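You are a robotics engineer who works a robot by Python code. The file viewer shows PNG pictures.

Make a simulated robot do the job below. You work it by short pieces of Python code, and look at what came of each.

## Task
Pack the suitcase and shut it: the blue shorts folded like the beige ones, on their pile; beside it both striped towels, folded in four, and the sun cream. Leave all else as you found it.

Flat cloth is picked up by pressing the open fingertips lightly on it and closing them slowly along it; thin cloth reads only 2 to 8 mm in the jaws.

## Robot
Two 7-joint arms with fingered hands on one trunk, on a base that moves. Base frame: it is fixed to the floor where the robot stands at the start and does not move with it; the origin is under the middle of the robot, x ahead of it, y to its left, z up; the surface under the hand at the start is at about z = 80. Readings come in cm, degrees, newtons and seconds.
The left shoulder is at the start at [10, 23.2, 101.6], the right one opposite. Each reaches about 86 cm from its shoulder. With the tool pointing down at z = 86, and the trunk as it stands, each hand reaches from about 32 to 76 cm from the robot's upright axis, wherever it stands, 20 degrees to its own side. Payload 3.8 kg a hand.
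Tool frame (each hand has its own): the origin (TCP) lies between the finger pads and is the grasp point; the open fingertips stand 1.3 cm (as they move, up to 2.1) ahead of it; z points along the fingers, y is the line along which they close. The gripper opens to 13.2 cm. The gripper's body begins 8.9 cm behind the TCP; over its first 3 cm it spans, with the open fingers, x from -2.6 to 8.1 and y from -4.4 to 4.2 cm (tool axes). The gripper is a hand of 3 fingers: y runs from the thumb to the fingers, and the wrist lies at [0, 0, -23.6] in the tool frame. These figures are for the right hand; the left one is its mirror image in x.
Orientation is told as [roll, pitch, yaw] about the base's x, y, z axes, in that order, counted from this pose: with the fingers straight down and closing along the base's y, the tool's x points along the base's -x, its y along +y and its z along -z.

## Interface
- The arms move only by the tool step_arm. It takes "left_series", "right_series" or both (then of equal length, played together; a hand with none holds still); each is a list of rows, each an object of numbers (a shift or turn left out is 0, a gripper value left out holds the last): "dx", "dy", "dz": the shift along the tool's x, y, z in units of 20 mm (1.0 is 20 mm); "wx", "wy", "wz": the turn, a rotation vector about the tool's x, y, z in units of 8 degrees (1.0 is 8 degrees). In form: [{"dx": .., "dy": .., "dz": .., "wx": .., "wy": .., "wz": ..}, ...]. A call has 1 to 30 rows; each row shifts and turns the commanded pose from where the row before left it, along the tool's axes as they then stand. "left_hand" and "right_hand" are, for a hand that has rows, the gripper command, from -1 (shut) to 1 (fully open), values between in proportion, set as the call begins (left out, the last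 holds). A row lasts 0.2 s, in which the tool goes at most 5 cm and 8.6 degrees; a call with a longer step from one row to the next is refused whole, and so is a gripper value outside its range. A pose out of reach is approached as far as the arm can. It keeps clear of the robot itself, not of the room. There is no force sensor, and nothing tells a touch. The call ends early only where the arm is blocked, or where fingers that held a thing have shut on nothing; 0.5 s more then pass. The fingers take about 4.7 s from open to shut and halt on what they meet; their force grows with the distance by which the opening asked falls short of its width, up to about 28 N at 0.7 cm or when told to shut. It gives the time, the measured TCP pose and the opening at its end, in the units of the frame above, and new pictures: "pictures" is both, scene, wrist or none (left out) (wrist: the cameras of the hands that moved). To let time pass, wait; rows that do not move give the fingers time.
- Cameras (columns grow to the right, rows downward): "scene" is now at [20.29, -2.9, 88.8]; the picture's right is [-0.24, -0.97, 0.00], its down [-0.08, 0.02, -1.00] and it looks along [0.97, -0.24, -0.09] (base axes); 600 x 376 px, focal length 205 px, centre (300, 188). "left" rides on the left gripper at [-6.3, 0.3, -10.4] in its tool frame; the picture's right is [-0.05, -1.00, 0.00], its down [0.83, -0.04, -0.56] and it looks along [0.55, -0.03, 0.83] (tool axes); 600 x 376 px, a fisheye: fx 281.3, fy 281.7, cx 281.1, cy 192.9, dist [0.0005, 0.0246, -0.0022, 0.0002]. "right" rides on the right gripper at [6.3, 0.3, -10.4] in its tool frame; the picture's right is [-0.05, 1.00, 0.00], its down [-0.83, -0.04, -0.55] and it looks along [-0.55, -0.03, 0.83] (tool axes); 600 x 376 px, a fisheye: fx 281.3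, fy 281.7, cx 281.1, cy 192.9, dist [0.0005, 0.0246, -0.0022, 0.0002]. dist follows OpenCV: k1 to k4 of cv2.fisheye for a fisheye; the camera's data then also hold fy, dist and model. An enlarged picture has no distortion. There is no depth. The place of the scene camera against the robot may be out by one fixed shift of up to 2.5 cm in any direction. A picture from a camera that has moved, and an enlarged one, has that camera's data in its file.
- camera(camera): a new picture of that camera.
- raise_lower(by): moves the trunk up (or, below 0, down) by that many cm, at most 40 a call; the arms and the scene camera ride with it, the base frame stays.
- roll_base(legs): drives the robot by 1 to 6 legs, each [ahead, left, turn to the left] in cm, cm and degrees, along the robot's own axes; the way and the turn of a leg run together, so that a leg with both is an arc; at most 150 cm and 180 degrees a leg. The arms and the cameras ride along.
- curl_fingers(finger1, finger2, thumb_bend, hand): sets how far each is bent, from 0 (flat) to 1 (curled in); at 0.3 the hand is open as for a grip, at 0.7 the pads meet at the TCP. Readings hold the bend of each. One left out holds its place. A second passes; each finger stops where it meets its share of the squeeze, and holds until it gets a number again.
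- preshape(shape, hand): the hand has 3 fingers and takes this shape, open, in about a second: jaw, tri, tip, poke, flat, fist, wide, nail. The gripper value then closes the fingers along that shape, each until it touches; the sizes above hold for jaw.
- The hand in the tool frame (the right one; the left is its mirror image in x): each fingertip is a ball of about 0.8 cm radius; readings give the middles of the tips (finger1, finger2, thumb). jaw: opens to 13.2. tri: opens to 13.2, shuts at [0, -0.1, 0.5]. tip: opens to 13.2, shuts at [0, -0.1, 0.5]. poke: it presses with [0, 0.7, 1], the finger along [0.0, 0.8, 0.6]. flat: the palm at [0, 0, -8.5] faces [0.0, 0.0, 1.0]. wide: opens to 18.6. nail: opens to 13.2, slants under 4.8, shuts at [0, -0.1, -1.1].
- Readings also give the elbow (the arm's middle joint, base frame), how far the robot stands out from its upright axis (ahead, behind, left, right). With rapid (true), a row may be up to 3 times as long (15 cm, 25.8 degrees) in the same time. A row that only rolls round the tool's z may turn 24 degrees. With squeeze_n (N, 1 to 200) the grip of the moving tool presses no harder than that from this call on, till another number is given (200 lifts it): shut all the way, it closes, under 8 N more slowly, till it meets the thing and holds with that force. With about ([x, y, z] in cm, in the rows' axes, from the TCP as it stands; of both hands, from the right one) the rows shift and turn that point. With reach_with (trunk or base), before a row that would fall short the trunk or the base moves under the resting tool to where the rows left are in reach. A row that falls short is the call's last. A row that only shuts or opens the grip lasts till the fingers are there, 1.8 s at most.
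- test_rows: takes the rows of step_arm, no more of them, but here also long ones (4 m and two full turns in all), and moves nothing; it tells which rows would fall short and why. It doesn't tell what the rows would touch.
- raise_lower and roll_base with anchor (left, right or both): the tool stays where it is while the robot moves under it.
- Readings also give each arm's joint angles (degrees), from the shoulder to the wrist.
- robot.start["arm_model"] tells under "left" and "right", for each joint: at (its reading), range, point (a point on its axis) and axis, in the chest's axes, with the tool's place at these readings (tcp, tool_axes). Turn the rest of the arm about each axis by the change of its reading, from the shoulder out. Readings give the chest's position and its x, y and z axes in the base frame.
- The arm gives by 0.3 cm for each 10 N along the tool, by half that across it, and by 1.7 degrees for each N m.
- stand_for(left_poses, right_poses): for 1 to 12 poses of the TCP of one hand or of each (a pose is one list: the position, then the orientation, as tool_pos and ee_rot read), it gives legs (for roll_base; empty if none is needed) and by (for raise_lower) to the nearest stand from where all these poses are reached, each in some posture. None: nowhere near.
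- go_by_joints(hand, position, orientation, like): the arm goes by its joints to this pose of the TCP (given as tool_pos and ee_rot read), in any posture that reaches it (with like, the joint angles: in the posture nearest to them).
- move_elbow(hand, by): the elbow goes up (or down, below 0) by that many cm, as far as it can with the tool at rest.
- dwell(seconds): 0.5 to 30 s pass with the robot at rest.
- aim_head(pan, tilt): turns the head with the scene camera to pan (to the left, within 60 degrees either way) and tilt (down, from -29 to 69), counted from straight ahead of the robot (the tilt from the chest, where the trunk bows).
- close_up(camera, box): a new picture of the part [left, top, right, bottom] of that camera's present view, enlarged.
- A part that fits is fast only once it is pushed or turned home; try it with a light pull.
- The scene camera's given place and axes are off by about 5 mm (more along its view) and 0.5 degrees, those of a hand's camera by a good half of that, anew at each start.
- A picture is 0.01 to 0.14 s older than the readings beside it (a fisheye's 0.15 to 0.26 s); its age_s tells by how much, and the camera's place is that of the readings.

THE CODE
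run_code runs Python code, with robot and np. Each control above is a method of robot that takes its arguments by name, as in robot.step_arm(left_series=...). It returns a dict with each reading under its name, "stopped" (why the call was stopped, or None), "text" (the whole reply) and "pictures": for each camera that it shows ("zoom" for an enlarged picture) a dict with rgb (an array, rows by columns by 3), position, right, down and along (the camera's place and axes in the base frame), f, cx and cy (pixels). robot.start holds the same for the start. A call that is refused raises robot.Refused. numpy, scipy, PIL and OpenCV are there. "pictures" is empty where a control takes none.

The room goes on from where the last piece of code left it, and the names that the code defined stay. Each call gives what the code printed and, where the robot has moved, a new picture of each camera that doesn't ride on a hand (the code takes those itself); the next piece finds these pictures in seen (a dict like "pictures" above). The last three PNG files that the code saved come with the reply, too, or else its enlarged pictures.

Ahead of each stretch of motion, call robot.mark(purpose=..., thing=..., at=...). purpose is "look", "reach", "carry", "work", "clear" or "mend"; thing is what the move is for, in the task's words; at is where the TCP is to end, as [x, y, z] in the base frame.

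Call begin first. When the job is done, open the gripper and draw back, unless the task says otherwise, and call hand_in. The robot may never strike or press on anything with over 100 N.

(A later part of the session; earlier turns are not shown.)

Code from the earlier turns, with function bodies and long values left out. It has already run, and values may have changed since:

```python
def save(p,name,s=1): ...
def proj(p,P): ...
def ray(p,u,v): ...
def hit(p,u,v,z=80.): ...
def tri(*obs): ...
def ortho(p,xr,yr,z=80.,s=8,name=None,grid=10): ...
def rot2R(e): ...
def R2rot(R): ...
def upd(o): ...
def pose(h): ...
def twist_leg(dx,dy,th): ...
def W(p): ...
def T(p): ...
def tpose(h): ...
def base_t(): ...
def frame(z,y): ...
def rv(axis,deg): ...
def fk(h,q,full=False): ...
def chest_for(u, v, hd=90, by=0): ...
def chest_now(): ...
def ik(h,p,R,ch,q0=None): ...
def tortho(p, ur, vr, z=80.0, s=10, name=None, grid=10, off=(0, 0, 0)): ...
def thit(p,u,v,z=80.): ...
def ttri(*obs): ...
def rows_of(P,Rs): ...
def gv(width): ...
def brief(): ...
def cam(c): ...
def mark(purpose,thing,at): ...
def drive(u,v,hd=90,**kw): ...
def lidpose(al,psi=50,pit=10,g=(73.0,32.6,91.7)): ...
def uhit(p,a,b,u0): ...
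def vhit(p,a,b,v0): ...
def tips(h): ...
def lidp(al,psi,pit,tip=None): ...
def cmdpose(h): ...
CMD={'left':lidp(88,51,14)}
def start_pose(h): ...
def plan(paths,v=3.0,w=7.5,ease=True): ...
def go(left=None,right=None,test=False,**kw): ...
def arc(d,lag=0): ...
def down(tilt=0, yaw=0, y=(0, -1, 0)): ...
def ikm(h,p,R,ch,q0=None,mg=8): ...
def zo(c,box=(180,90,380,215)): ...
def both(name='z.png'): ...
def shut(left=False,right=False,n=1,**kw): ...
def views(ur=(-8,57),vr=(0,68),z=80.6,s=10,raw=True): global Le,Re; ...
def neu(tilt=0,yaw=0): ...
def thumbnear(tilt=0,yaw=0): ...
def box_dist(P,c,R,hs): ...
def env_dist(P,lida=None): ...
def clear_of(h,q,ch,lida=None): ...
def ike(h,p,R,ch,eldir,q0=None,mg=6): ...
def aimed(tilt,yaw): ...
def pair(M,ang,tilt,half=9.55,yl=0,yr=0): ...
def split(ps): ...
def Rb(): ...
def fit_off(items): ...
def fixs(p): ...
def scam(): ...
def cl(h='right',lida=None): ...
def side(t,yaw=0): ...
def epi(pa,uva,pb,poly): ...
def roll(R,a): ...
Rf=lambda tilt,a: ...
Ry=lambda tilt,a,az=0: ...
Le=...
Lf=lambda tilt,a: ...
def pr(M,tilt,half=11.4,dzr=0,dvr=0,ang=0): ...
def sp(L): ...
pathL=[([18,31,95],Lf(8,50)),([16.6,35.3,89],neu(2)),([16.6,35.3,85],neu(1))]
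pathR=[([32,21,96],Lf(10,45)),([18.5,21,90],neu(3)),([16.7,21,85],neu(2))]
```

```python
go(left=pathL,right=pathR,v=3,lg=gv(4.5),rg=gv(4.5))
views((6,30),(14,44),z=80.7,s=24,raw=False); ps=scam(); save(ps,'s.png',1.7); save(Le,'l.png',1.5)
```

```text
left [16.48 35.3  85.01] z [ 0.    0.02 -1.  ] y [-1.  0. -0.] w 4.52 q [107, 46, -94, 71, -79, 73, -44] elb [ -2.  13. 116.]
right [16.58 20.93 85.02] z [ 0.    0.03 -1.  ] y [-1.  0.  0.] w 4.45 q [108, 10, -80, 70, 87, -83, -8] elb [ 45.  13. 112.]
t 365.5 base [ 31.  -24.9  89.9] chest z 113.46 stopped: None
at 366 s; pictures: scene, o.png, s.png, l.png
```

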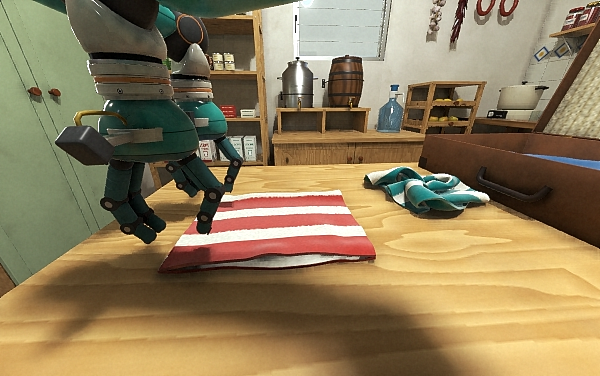

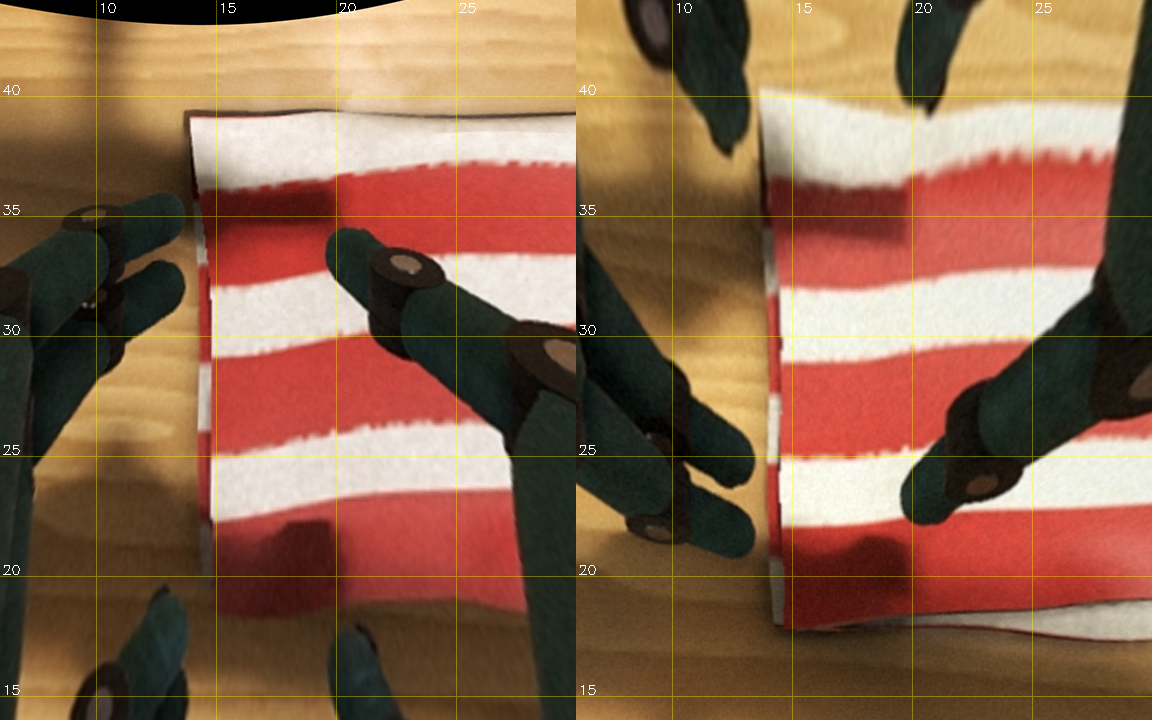

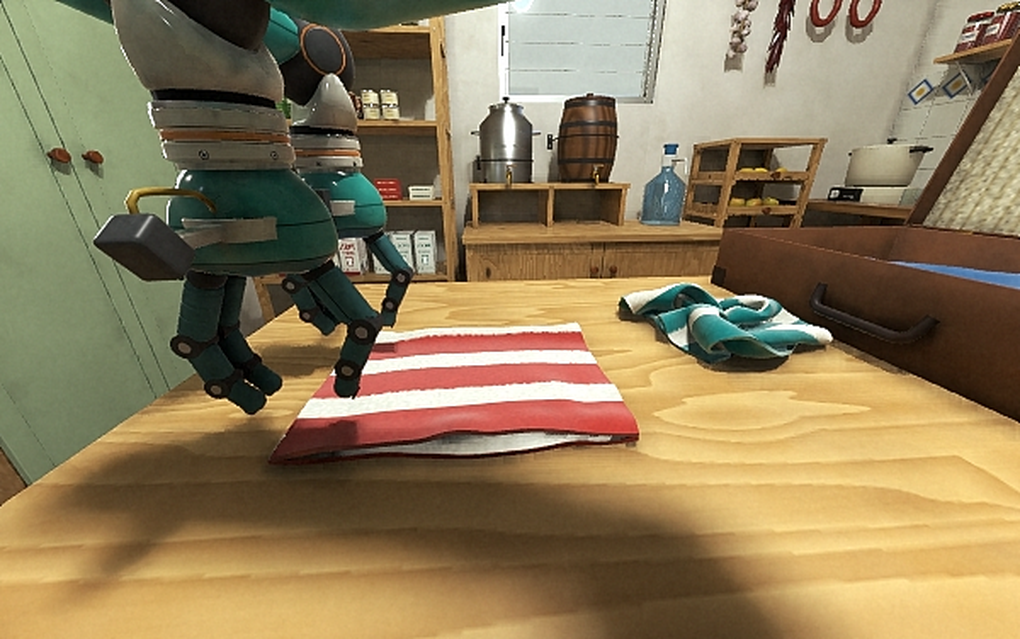

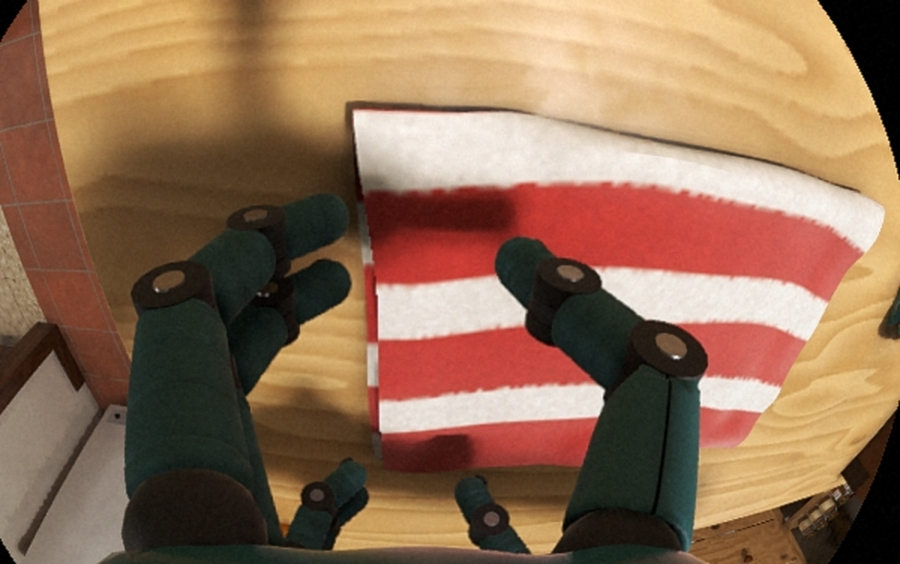

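```python
S4=side(4)
go(left=[([16.1,35.6,83],S4),([16.1,35.6,81.4],S4)],right=[([16.05,20.6,83],S4),([16.05,20.6,81.4],S4)],v=1.2)
o=shut(left=True,right=True); brief()
mark('work','red striped towel',[17.5,35.6,86])
go(left=[([17.3,35.6,86],side(2))],right=[([17.3,20.6,86],side(2))],v=1.5)
both(); b=fixs(zo('scene',(120,130,400,300))); save(b,'s.png',1.7)
```

```text
left [15.99 35.59 81.72] z [ 0.07  0.   -1.  ] y [-1.    0.   -0.07] w 4.46 q [102, 46, -92, 68, -78, 69, -48] elb [ -3.  13. 114.]
right [15.86 20.53 81.78] z [ 0.06  0.   -1.  ] y [-1.    0.   -0.06] w 4.48 q [106, 4, -82, 60, 87, -84, -12] elb [ 42.  11. 110.]
t 367.0 base [ 31.  -24.9  89.9] chest z 113.5 stopped: None
left [16.14 35.49 81.58] z [ 0.07 -0.   -1.  ] y [-1.    0.   -0.07] w 1.04 q [102, 46, -92, 68, -78, 69, -48] elb [ -3.  13. 114.]
right [16.   20.65 81.66] z [ 0.07  0.   -1.  ] y [-1.    0.   -0.07] w 1.03 q [106, 4, -82, 60, 87, -84, -12] elb [ 42.  11. 110.]
t 369.9 base [ 31.  -24.9  89.9] chest z 113.5 stopped: None
left [17.15 35.47 85.94] z [ 0.03 -0.   -1.  ] y [-1.    0.   -0.03] w 0.95 q [108, 46, -93, 69, -76, 74, -46] elb [ -2.  13. 117.]
right [17.22 20.59 86.07] z [ 0.04  0.   -1.  ] y [-1.   -0.   -0.04] w 0.79 q [110, 10, -80, 68, 90, -86, -10] elb [ 45.  13. 113.]
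t 371.4 base [ 31.  -24.9  89.9] chest z 113.46 stopped: None
at 371 s; pictures: scene, z.png, s.png
```

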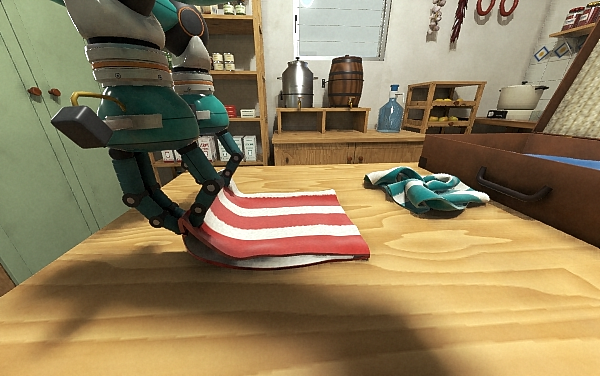

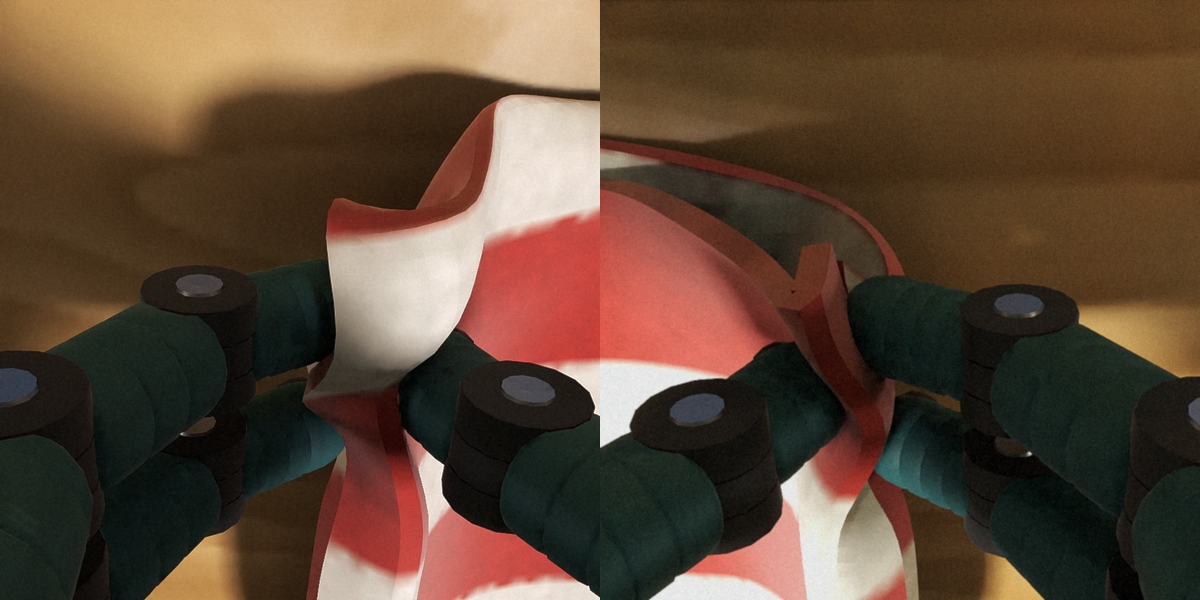

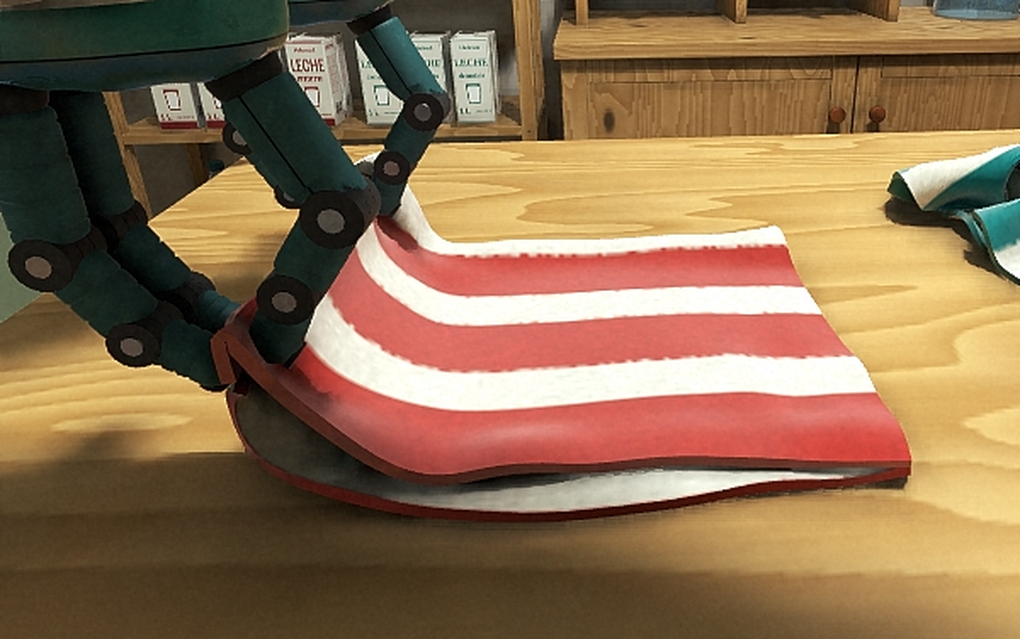

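```python
b=fixs(zo('scene',(155,195,225,255))); save(b,'z.png',1.3)
views((10,48),(12,44),z=80.8,s=16,raw=False)
ps=scam(); tortho(ps,(10,48),(12,44),z=80.8,s=20,name='s.png',grid=5)
```

```text
at 371 s; pictures: z.png, o.png, s.png
```

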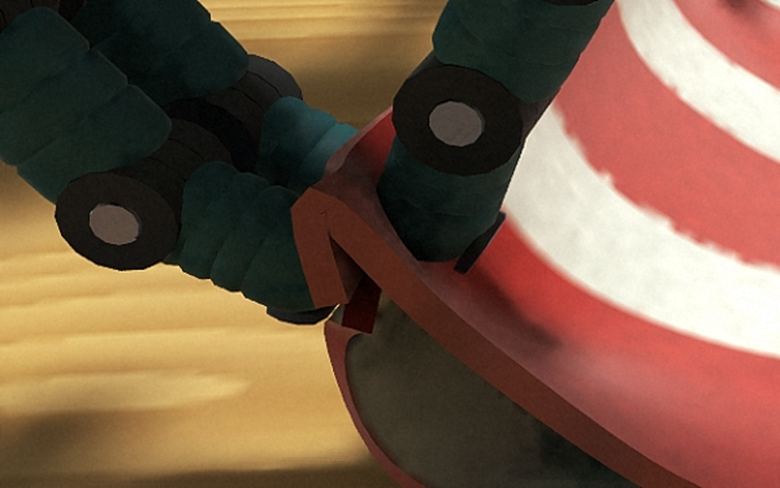

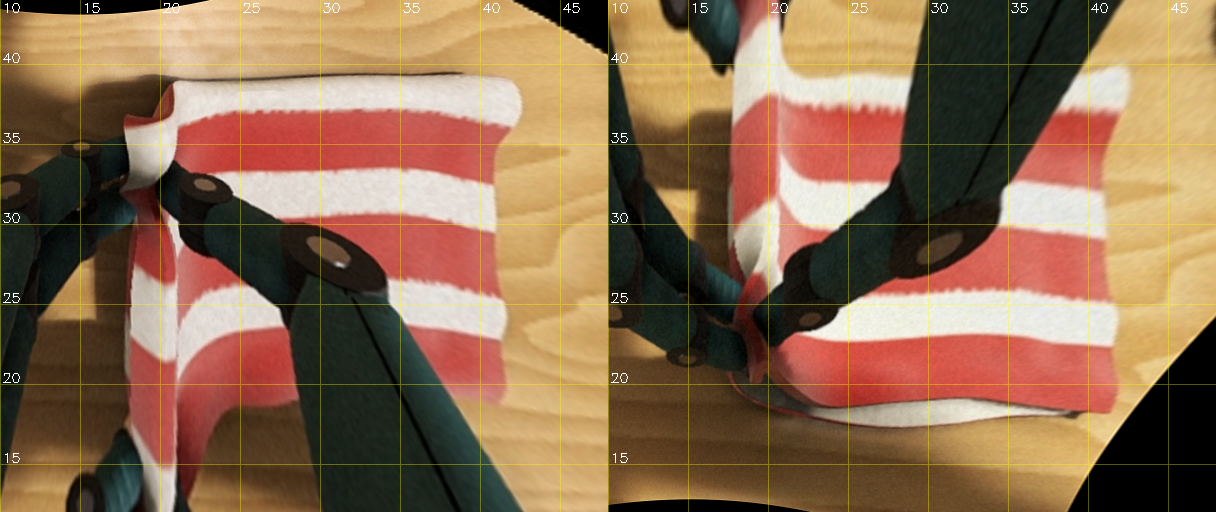

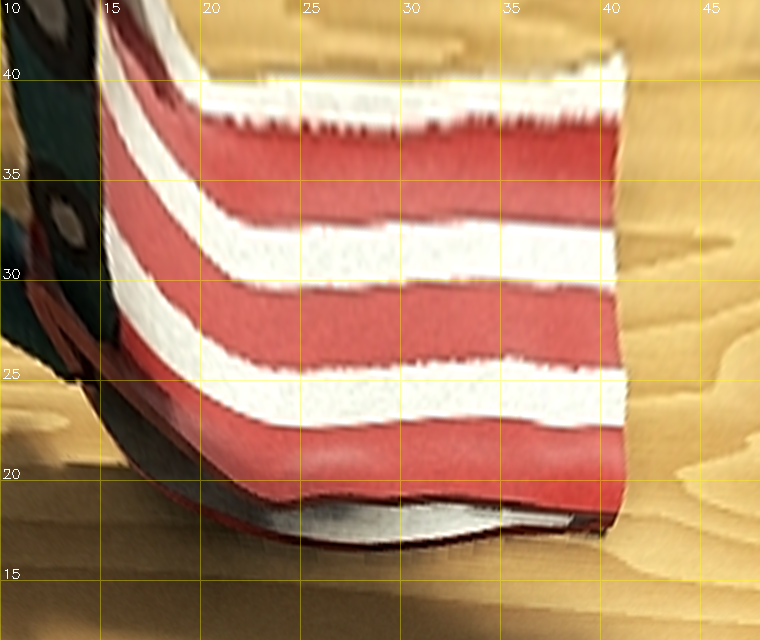

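```python
SF=lambda s_,f_: rv([1,0,0],f_)@side(s_)
arc=[(20.5,90.3,0,2),(25,92.3,-2,5),(30,91.8,-5,9),(34.7,88.8,-8,12),(38.0,84.6,-10,14)]
pathL=[([u,35.6,z],SF(s_,f_)) for u,z,s_,f_ in arc]
pathR=[([u,20.6,z],SF(s_*1.5,f_)) for u,z,s_,f_ in arc]
r=go(left=pathL,right=pathR,test=True,v=1.6)
r=go(left=pathL+[([42,35.6,86],SF(-3,16))],right=pathR+[([42,20.6,86],SF(-12,16))],test=True,v=1.6)
```

```text
18 rows; every row is in reach
left fingertips at the last pose, as now bent (base frame): [[77.7, -13.0, 84.6], [77.4, -15.3, 83.9], [79.4, -14.3, 84.1]]
right fingertips at the last pose, as now bent (base frame): [[76.4, -30.3, 84.0], [76.4, -28.0, 84.4], [78.0, -29.2, 84.0]]
21 rows; every row is in reach
left fingertips at the last pose, as now bent (base frame): [[81.7, -13.4, 86.0], [81.4, -15.6, 85.3], [83.4, -14.7, 85.7]]
right fingertips at the last pose, as now bent (base frame): [[80.3, -30.6, 85.4], [80.4, -28.3, 85.9], [82.0, -29.6, 85.5]]
at 371 s; pictures: scene
```

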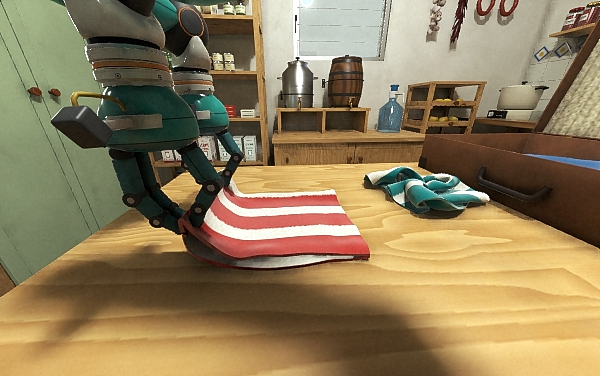

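```python
mark('work','red striped towel',[38,35.6,84.6])
go(left=pathL,right=pathR,v=1.5)
b=fixs(zo('scene',(230,170,430,300))); save(b,'s.png',1.7)
views((22,48),(12,44),z=81.2,s=22,raw=False); both()
```

```text
left [37.99 35.4  84.63] z [-0.17  0.23 -0.96] y [-0.99 -0.04  0.17] w 0.88 q [115, 9, -98, 46, -88, 76, -26] elb [ 19.  12. 115.]
right [37.9  20.61 84.76] z [-0.26  0.24 -0.94] y [-0.97 -0.07  0.25] w 0.67 q [92, 58, -78, 121, 69, -64, -5] elb [ 73.   8. 112.]
t 375.6 base [ 31.  -24.9  89.9] chest z 113.43 stopped: None
at 376 s; pictures: scene, s.png, o.png, z.png
```

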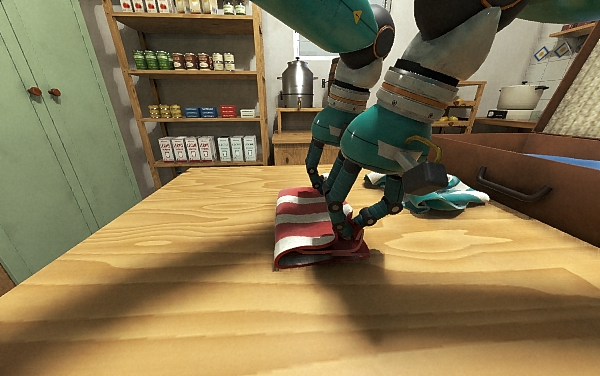

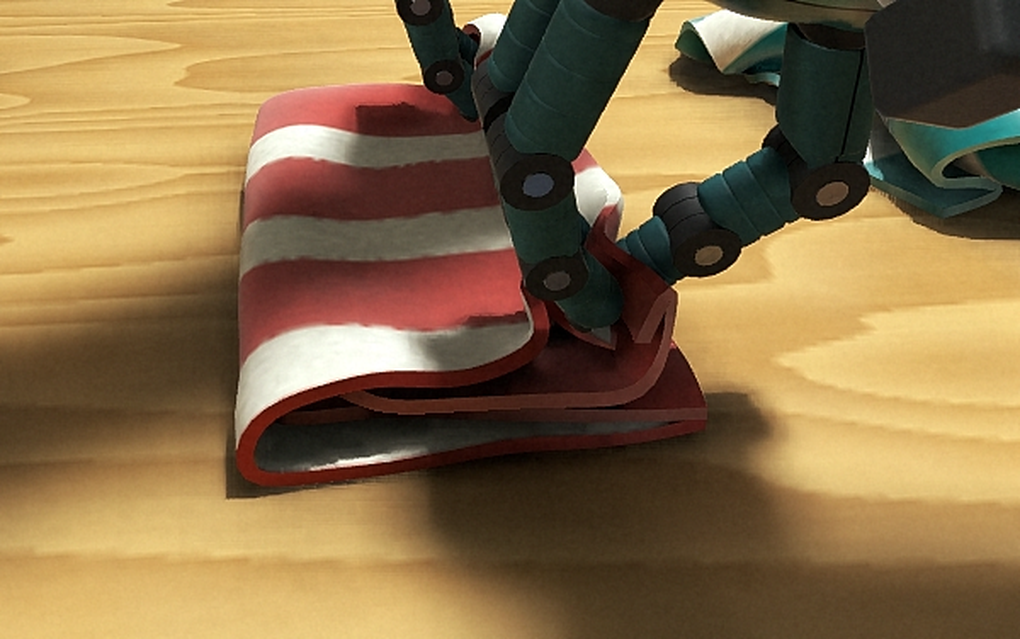

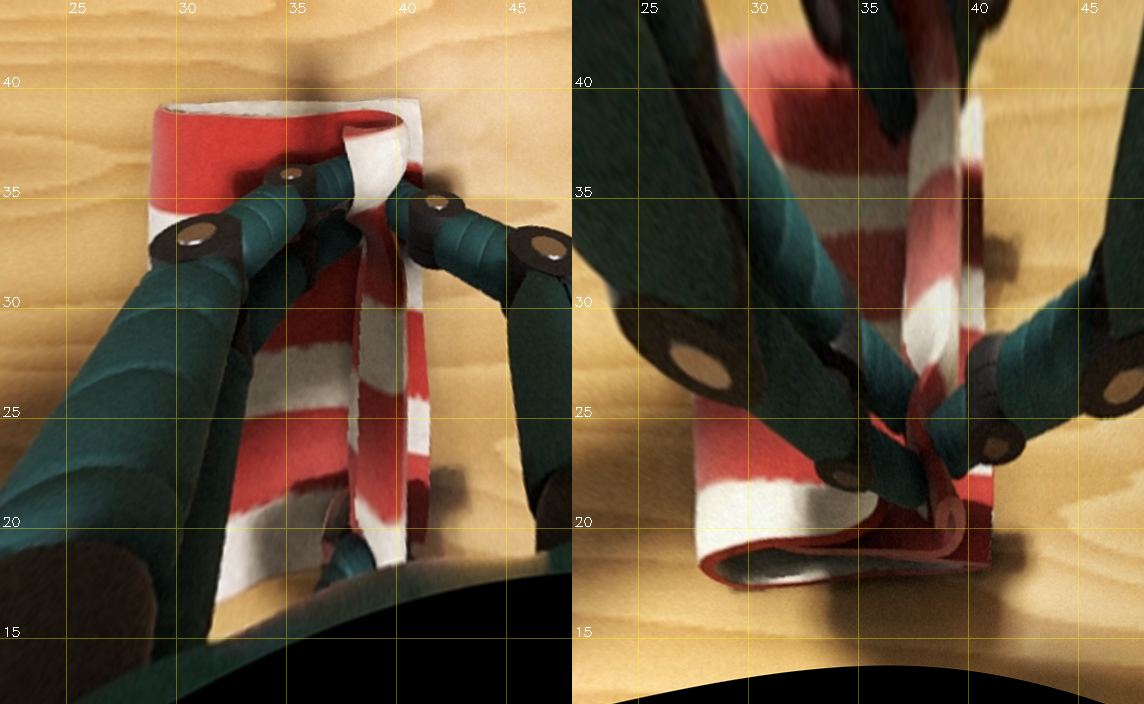

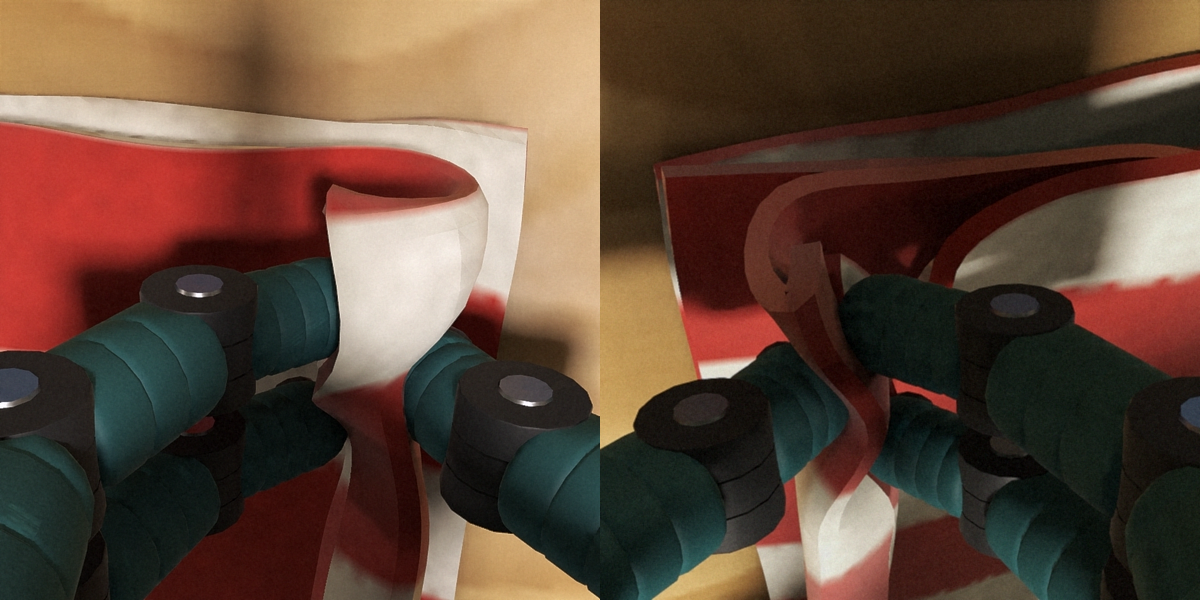

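```python
arc=[(35,88,-9,13),(32.6,89.6,-7,11),(34.6,87,-9,13),(36.4,84.7,-10,14)]
pathL=[([u-0.2,35.8,z],SF(s_,f_)) for u,z,s_,f_ in arc]
pathR=[([u,20.4,z],SF(s_*1.5,f_)) for u,z,s_,f_ in arc]
go(left=pathL,right=pathR,v=1.3)
b=fixs(zo('scene',(230,170,430,300))); save(b,'s.png',1.7)
views((22,48),(12,44),z=81.2,s=22,raw=False)
```

```text
left [36.15 35.52 84.69] z [-0.17  0.23 -0.96] y [-0.99 -0.04  0.16] w 0.88 q [114, 13, -98, 51, -88, 75, -24] elb [ 17.  13. 115.]
right [36.26 20.53 84.83] z [-0.26  0.24 -0.94] y [-0.97 -0.07  0.25] w 0.67 q [93, 56, -78, 120, 68, -65, -3] elb [ 71.   9. 112.]
t 378.6 base [ 31.  -24.9  89.9] chest z 113.45 stopped: None
at 379 s; pictures: scene, s.png, o.png
```

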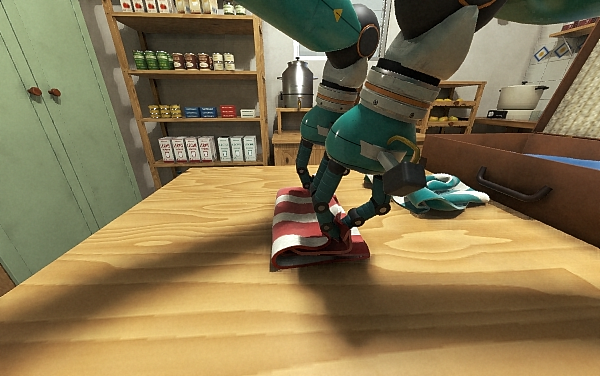

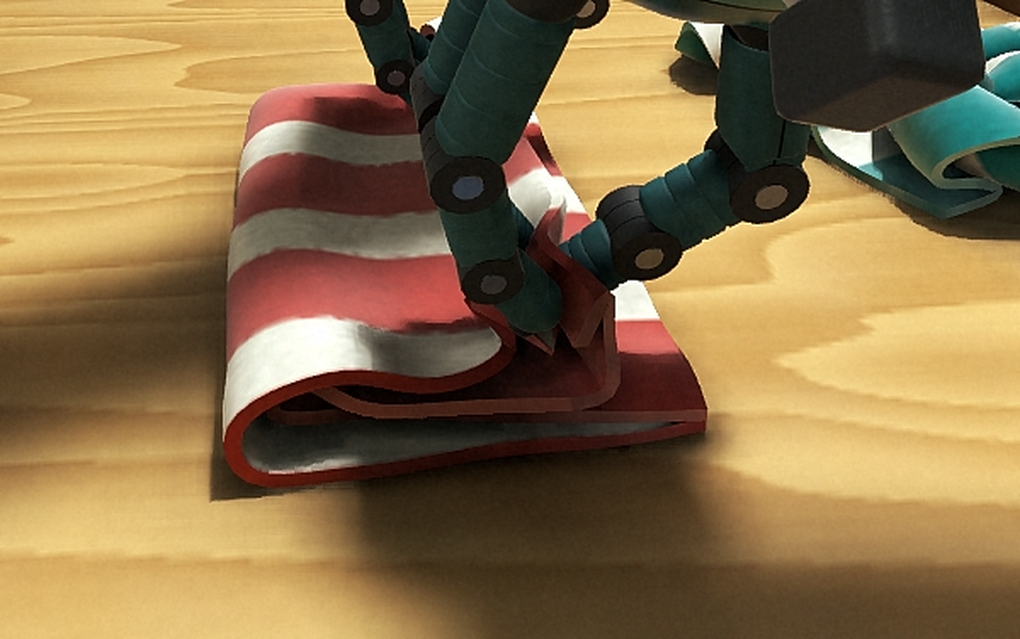

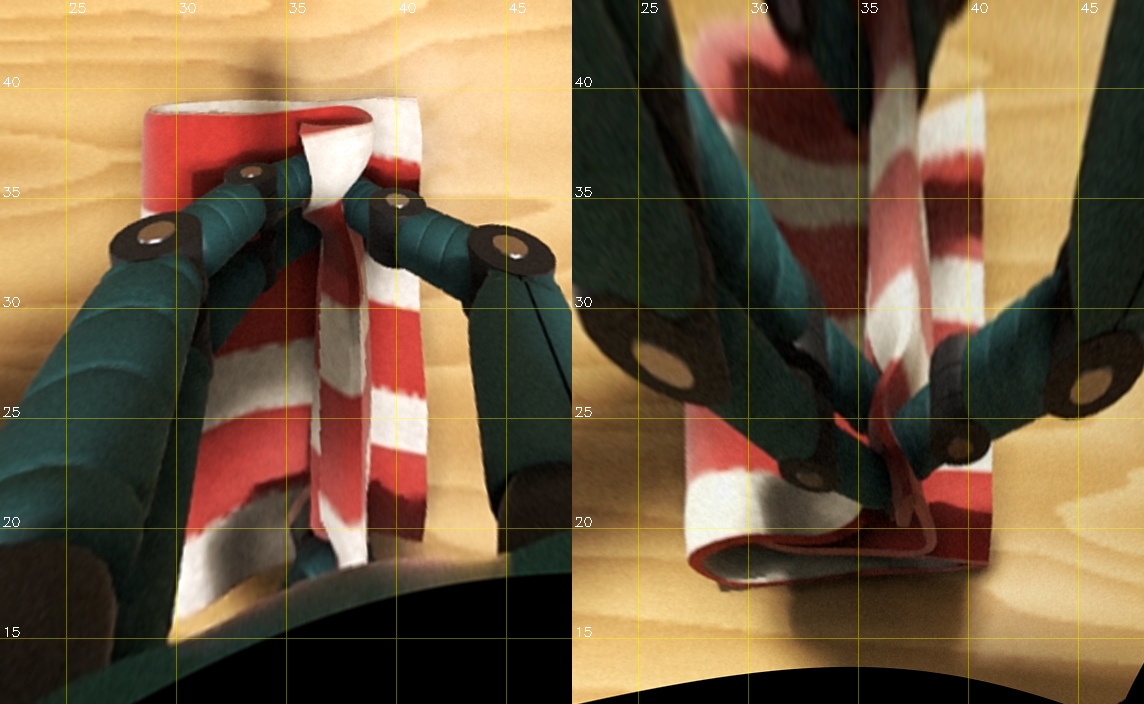

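```python
mark('clear','red striped towel',[38,35.6,94])
go(left=[([38.2,35.7,85.8],SF(-8,14))],right=[([38.4,20.4,85.8],SF(-14,14))],lg=gv(4.5),rg=gv(4.5),v=0.3,quiet=True)
go(left=[([40,35.7,88],SF(-3,16)),([37,35,95],SF(3,16))],right=[([40.3,20.4,88],SF(-10,14)),([43,19,95],SF(-6,14))],v=[1.2,2.5])
b=fixs(zo('scene',(230,170,430,300))); save(b,'s.png',1.7)
views((22,48),(12,44),z=81.6,s=22,raw=False)
```

```text
left [36.87 34.97 95.07] z [ 0.05  0.28 -0.96] y [-1.    0.01 -0.05] w 4.63 q [122, 28, -92, 70, -85, 70, -21] elb [ 10.  14. 122.]
right [42.92 18.88 95.01] z [-0.11  0.24 -0.97] y [-0.99 -0.03  0.1 ] w 4.52 q [104, 67, -74, 127, 85, -78, -6] elb [ 75.   7. 119.]
t 382.9 base [ 31.  -24.9  89.9] chest z 113.45 stopped: None
at 383 s; pictures: scene, s.png, o.png
```

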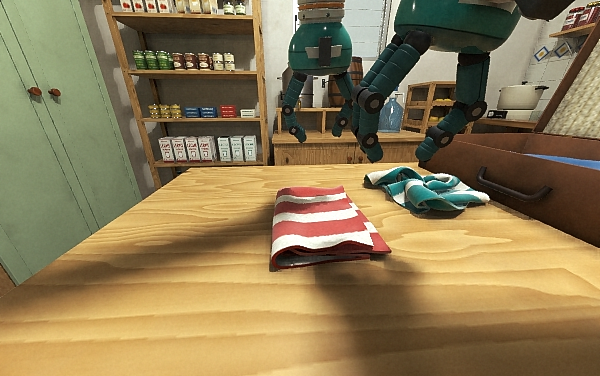

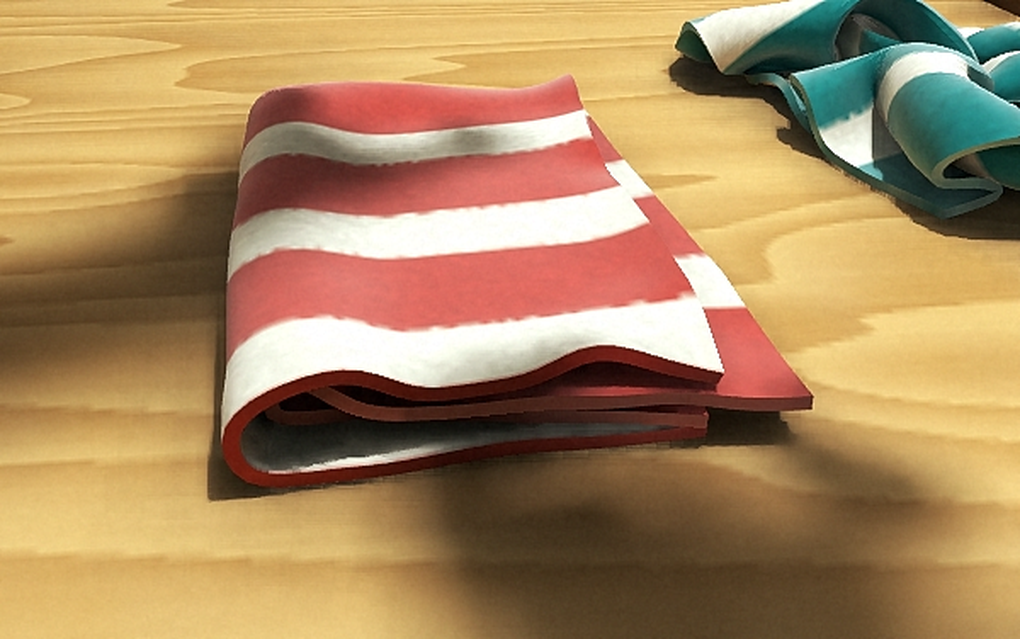

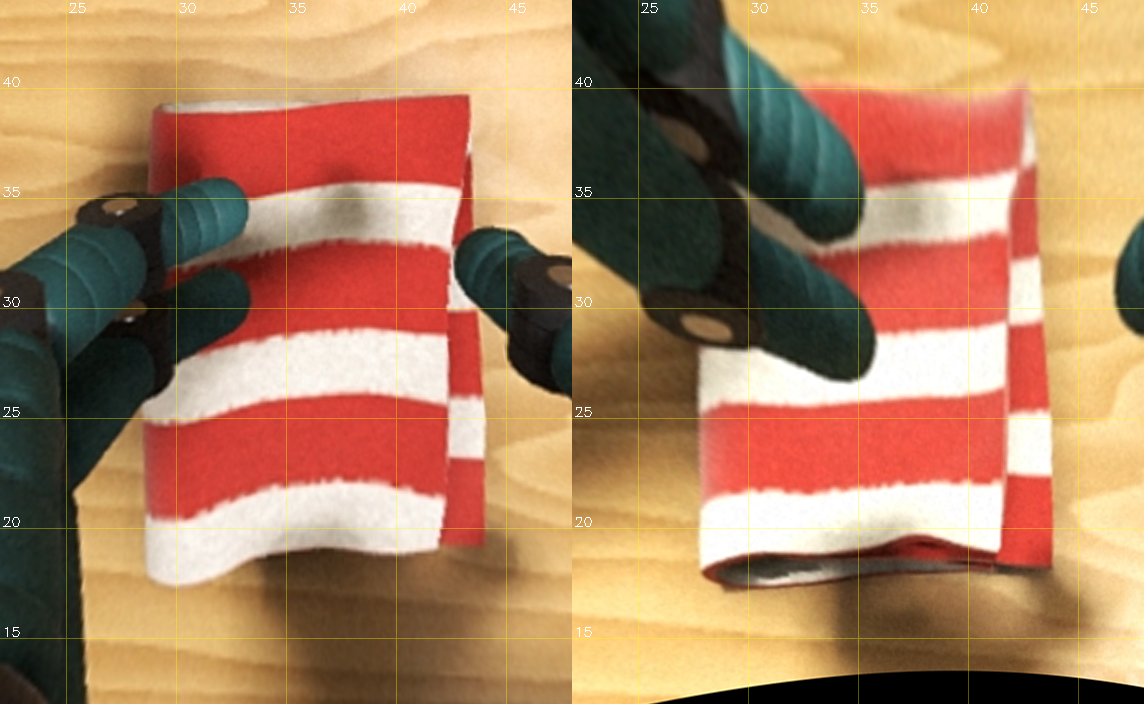

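```python
pathL=[([32,30,91],SF(10,6)),([30.4,28.7,87],SF(12,0))]
pathR=[([52,8,105],neu(10)),([59,-4,113],neu(10))]
r=go(left=pathL,right=pathR,test=True,v=3.5)
if 'every row is in reach' in r['text']:
    mark('reach','red striped towel',[30.5,28.7,82.1])
    go(left=pathL,right=pathR,v=3.5,lg=gv(5.5))
    Le=cam('left'); tortho(Le,(20,48),(14,44),z=81.4,s=24,name='o.png',grid=2)
    b=fixs(zo('scene',(230,150,430,290))); save(b,'s.png',1.7)
```

```text
11 rows; right hand would fall short: row 9 (row 9: joint 4, 6 at its end (1 is at the shoulder); short by 1.7 cm and 0.0 degrees; another posture of the arm reaches the last pose; with reach_with the robot looks for a place from which the rows are in reach)
left fingertips at the last pose, as now bent (base frame): [[66.5, -19.1, 85.9], [66.3, -21.5, 85.9], [72.5, -20.8, 87.3]]
right fingertips at the last pose, as now bent (base frame): [[92.0, -56.3, 112.4], [92.2, -54.0, 112.8], [98.3, -55.7, 112.7]]
at 383 s; pictures: scene
```

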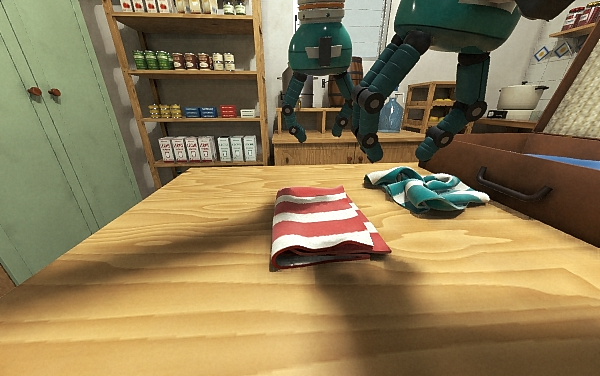

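```python
for P,R in [([64,-4,116],neu(5)),([68,-5,112],neu(0)),([62,-3,118],neu(10,-20)),([72,-8,108],neu(0,-20))]:
    print(P, ikm('right',np.array(P,float),R,chest_now())[0].round())
    r=go(right=[([54,10,106],neu(10)),(P,R)],test=True,v=3.5)
```

```text
[64, -4, 116] [ 100.  127.  -29.  134.  143. -107.  -41.]
12 rows; every row is in reach
right fingertips at the last pose, as now bent (base frame): [[97.0, -56.8, 115.5], [97.1, -54.4, 115.7], [103.3, -56.1, 115.7]]
[68, -5, 112] [  96.  139.  -42.  136.  138. -102.  -58.]
13 rows; every row is in reach
right fingertips at the last pose, as now bent (base frame): [[100.9, -58.2, 111.5], [101.1, -55.8, 111.5], [107.2, -57.5, 111.6]]
[62, -3, 118] [  81.  124.   -4.  132.  143. -107.  -15.]
12 rows; every row is in reach
right fingertips at the last pose, as now bent (base frame): [[94.9, -54.4, 117.3], [95.9, -52.3, 117.8], [101.1, -56.0, 117.7]]
[72, -8, 108] [ 113.  139.  -65.  136.  128. -107.  -42.]
14 rows; every row is in reach
right fingertips at the last pose, as now bent (base frame): [[104.5, -60.3, 107.5], [105.5, -58.1, 107.5], [110.7, -61.9, 107.6]]
at 383 s; pictures: scene
```

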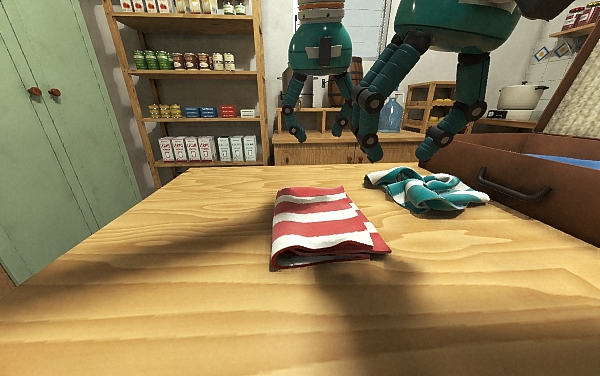

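```python
pathR=[([54,10,106],neu(10)),([64,-4,116],neu(5))]
mark('reach','red striped towel',[30.5,28.7,82.1])
go(left=pathL,right=pathR,v=3.5,lg=gv(5.5))
Le=cam('left'); tortho(Le,(20,48),(14,44),z=81.4,s=24,name='o.png',grid=2)
b=fixs(zo('scene',(230,150,430,290))); save(b,'s.png',1.7)
```

```text
left [30.28 28.67 86.99] z [ 0.21  0.01 -0.98] y [-0.98 -0.   -0.21] w 5.51 q [109, 42, -90, 84, -78, 65, -27] elb [  0.  14. 117.]
right [ 63.9   -4.05 116.08] z [-0.    0.09 -1.  ] y [-1. -0.  0.] w 4.52 q [127, 120, -52, 136, 141, -113, -33] elb [ 85. -21. 124.]
t 385.7 base [ 31.  -24.9  89.9] chest z 113.46 stopped: None
at 386 s; pictures: scene, o.png, s.png
```

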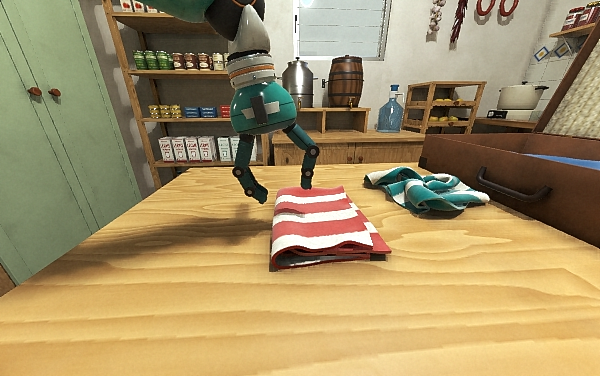

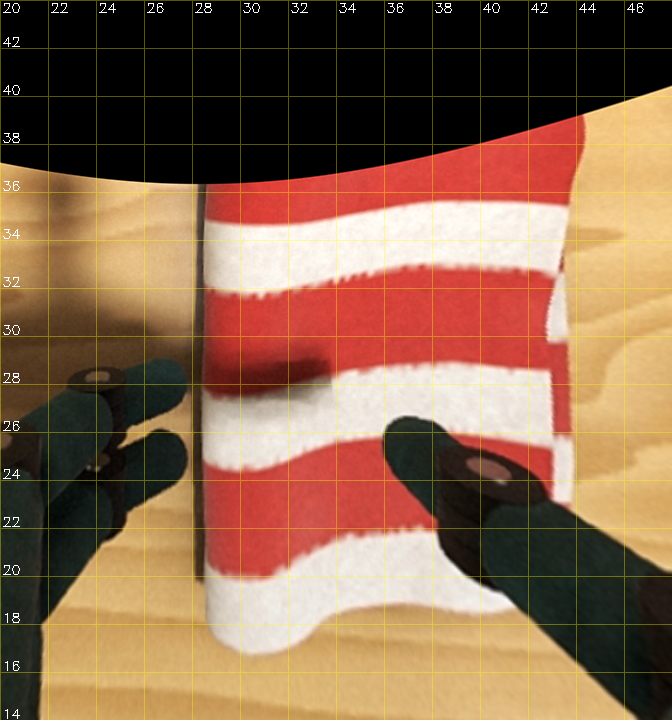

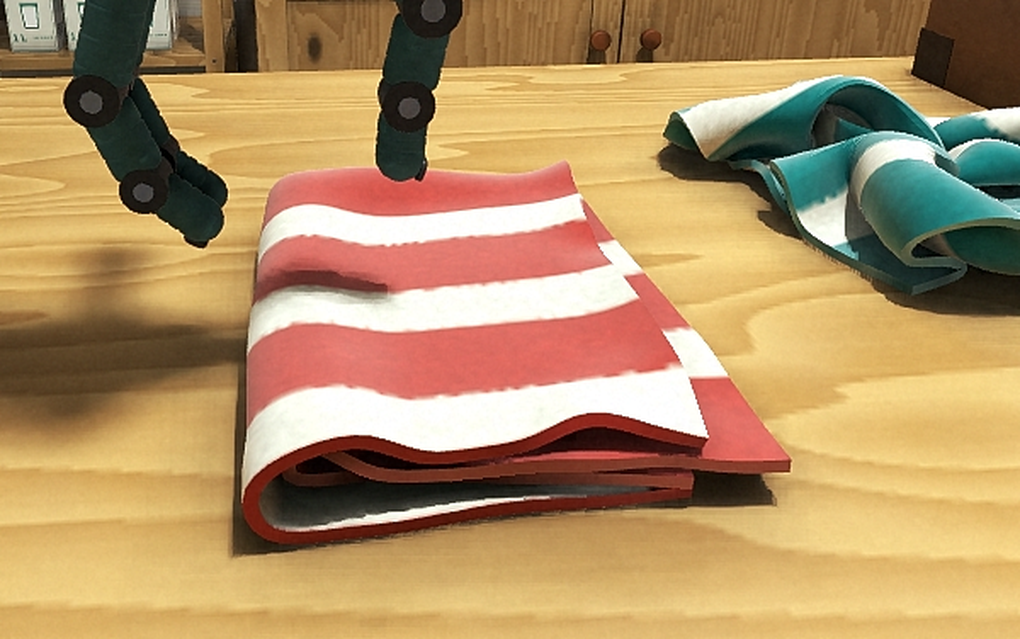

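```python
go(left=[([30.8,28.6,84],side(12)),([30.8,28.6,82.0],side(12))],v=1.5)
go(left=[([32.0,28.6,82.05],side(25))],lg=-1,v=0.2,w=2,quiet=True)
o=shut(left=True); brief()
b=fixs(zo('scene',(230,150,430,290))); save(b,'s.png',1.7)
a=zo('left',(170,70,400,260)); save(a,'l.png',1.2)
```

```text
left [30.66 28.6  82.17] z [ 0.21  0.01 -0.98] y [-0.98 -0.   -0.21] w 5.51 q [105, 39, -92, 82, -80, 60, -27] elb [  1.  14. 114.]
right [ 63.88  -4.08 116.07] z [-0.    0.09 -1.  ] y [-1. -0.  0.] w 4.52 q [127, 120, -52, 136, 141, -113, -33] elb [ 85. -21. 124.]
t 387.1 base [ 31.  -24.9  89.9] chest z 113.44 stopped: None
left [31.88 28.54 82.08] z [ 0.43  0.   -0.9 ] y [-0.9  -0.   -0.43] w 0.07 q [98, 44, -87, 85, -77, 52, -34] elb [ -2.  13. 112.]
right [ 63.86  -4.06 116.07] z [-0.    0.09 -1.  ] y [-1. -0.  0.] w 4.52 q [127, 120, -51, 136, 141, -113, -32] elb [ 85. -21. 124.]
t 389.9 base [ 31.  -24.9  89.9] chest z 113.42 stopped: None
at 390 s; pictures: scene, s.png, l.png
```

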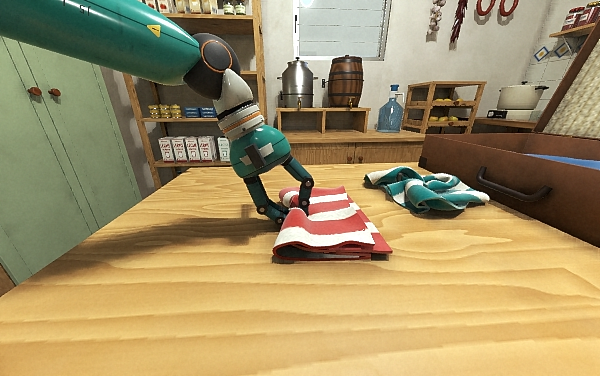

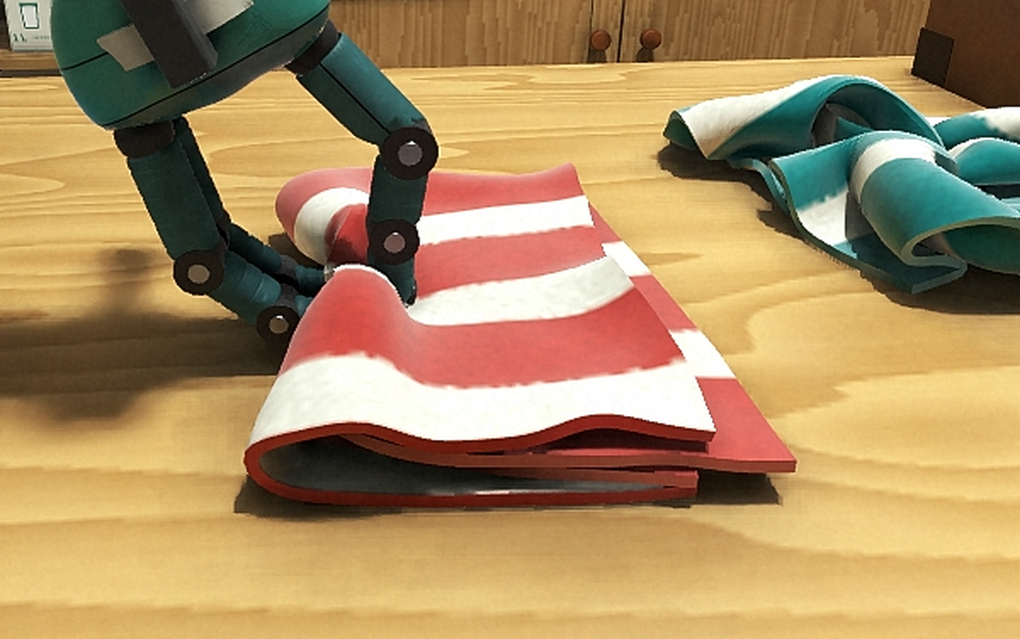

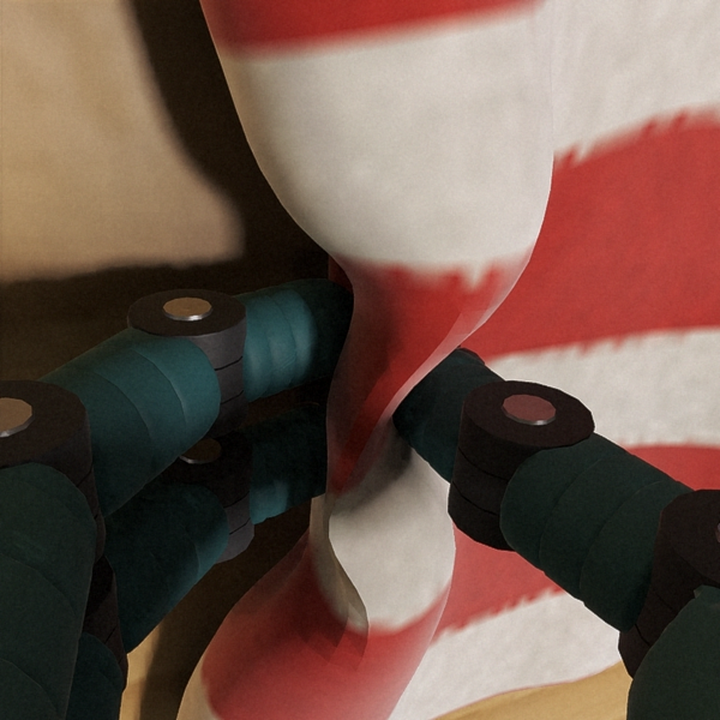

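```python
mark('carry','red striped towel',[97,17,84])
go(left=[([32.5,28.6,85],side(25)),([35.5,28.6,90],side(22))],v=1.3)
b=fixs(zo('scene',(230,130,430,290))); save(b,'s.png',1.7)
a=zo('left',(130,20,430,300)); save(a,'l.png',1.2)
```

```text
left [35.37 28.54 90.03] z [ 0.38  0.01 -0.93] y [-0.93 -0.   -0.38] w 0.2 q [108, 41, -84, 84, -74, 60, -28] elb [  1.  14. 117.]
right [ 63.89  -4.05 116.06] z [-0.    0.09 -1.  ] y [-1. -0.  0.] w 4.52 q [127, 120, -51, 136, 141, -113, -32] elb [ 85. -21. 124.]
t 392.2 base [ 31.  -24.9  89.9] chest z 113.42 stopped: None
at 393 s; pictures: scene, s.png, l.png
```

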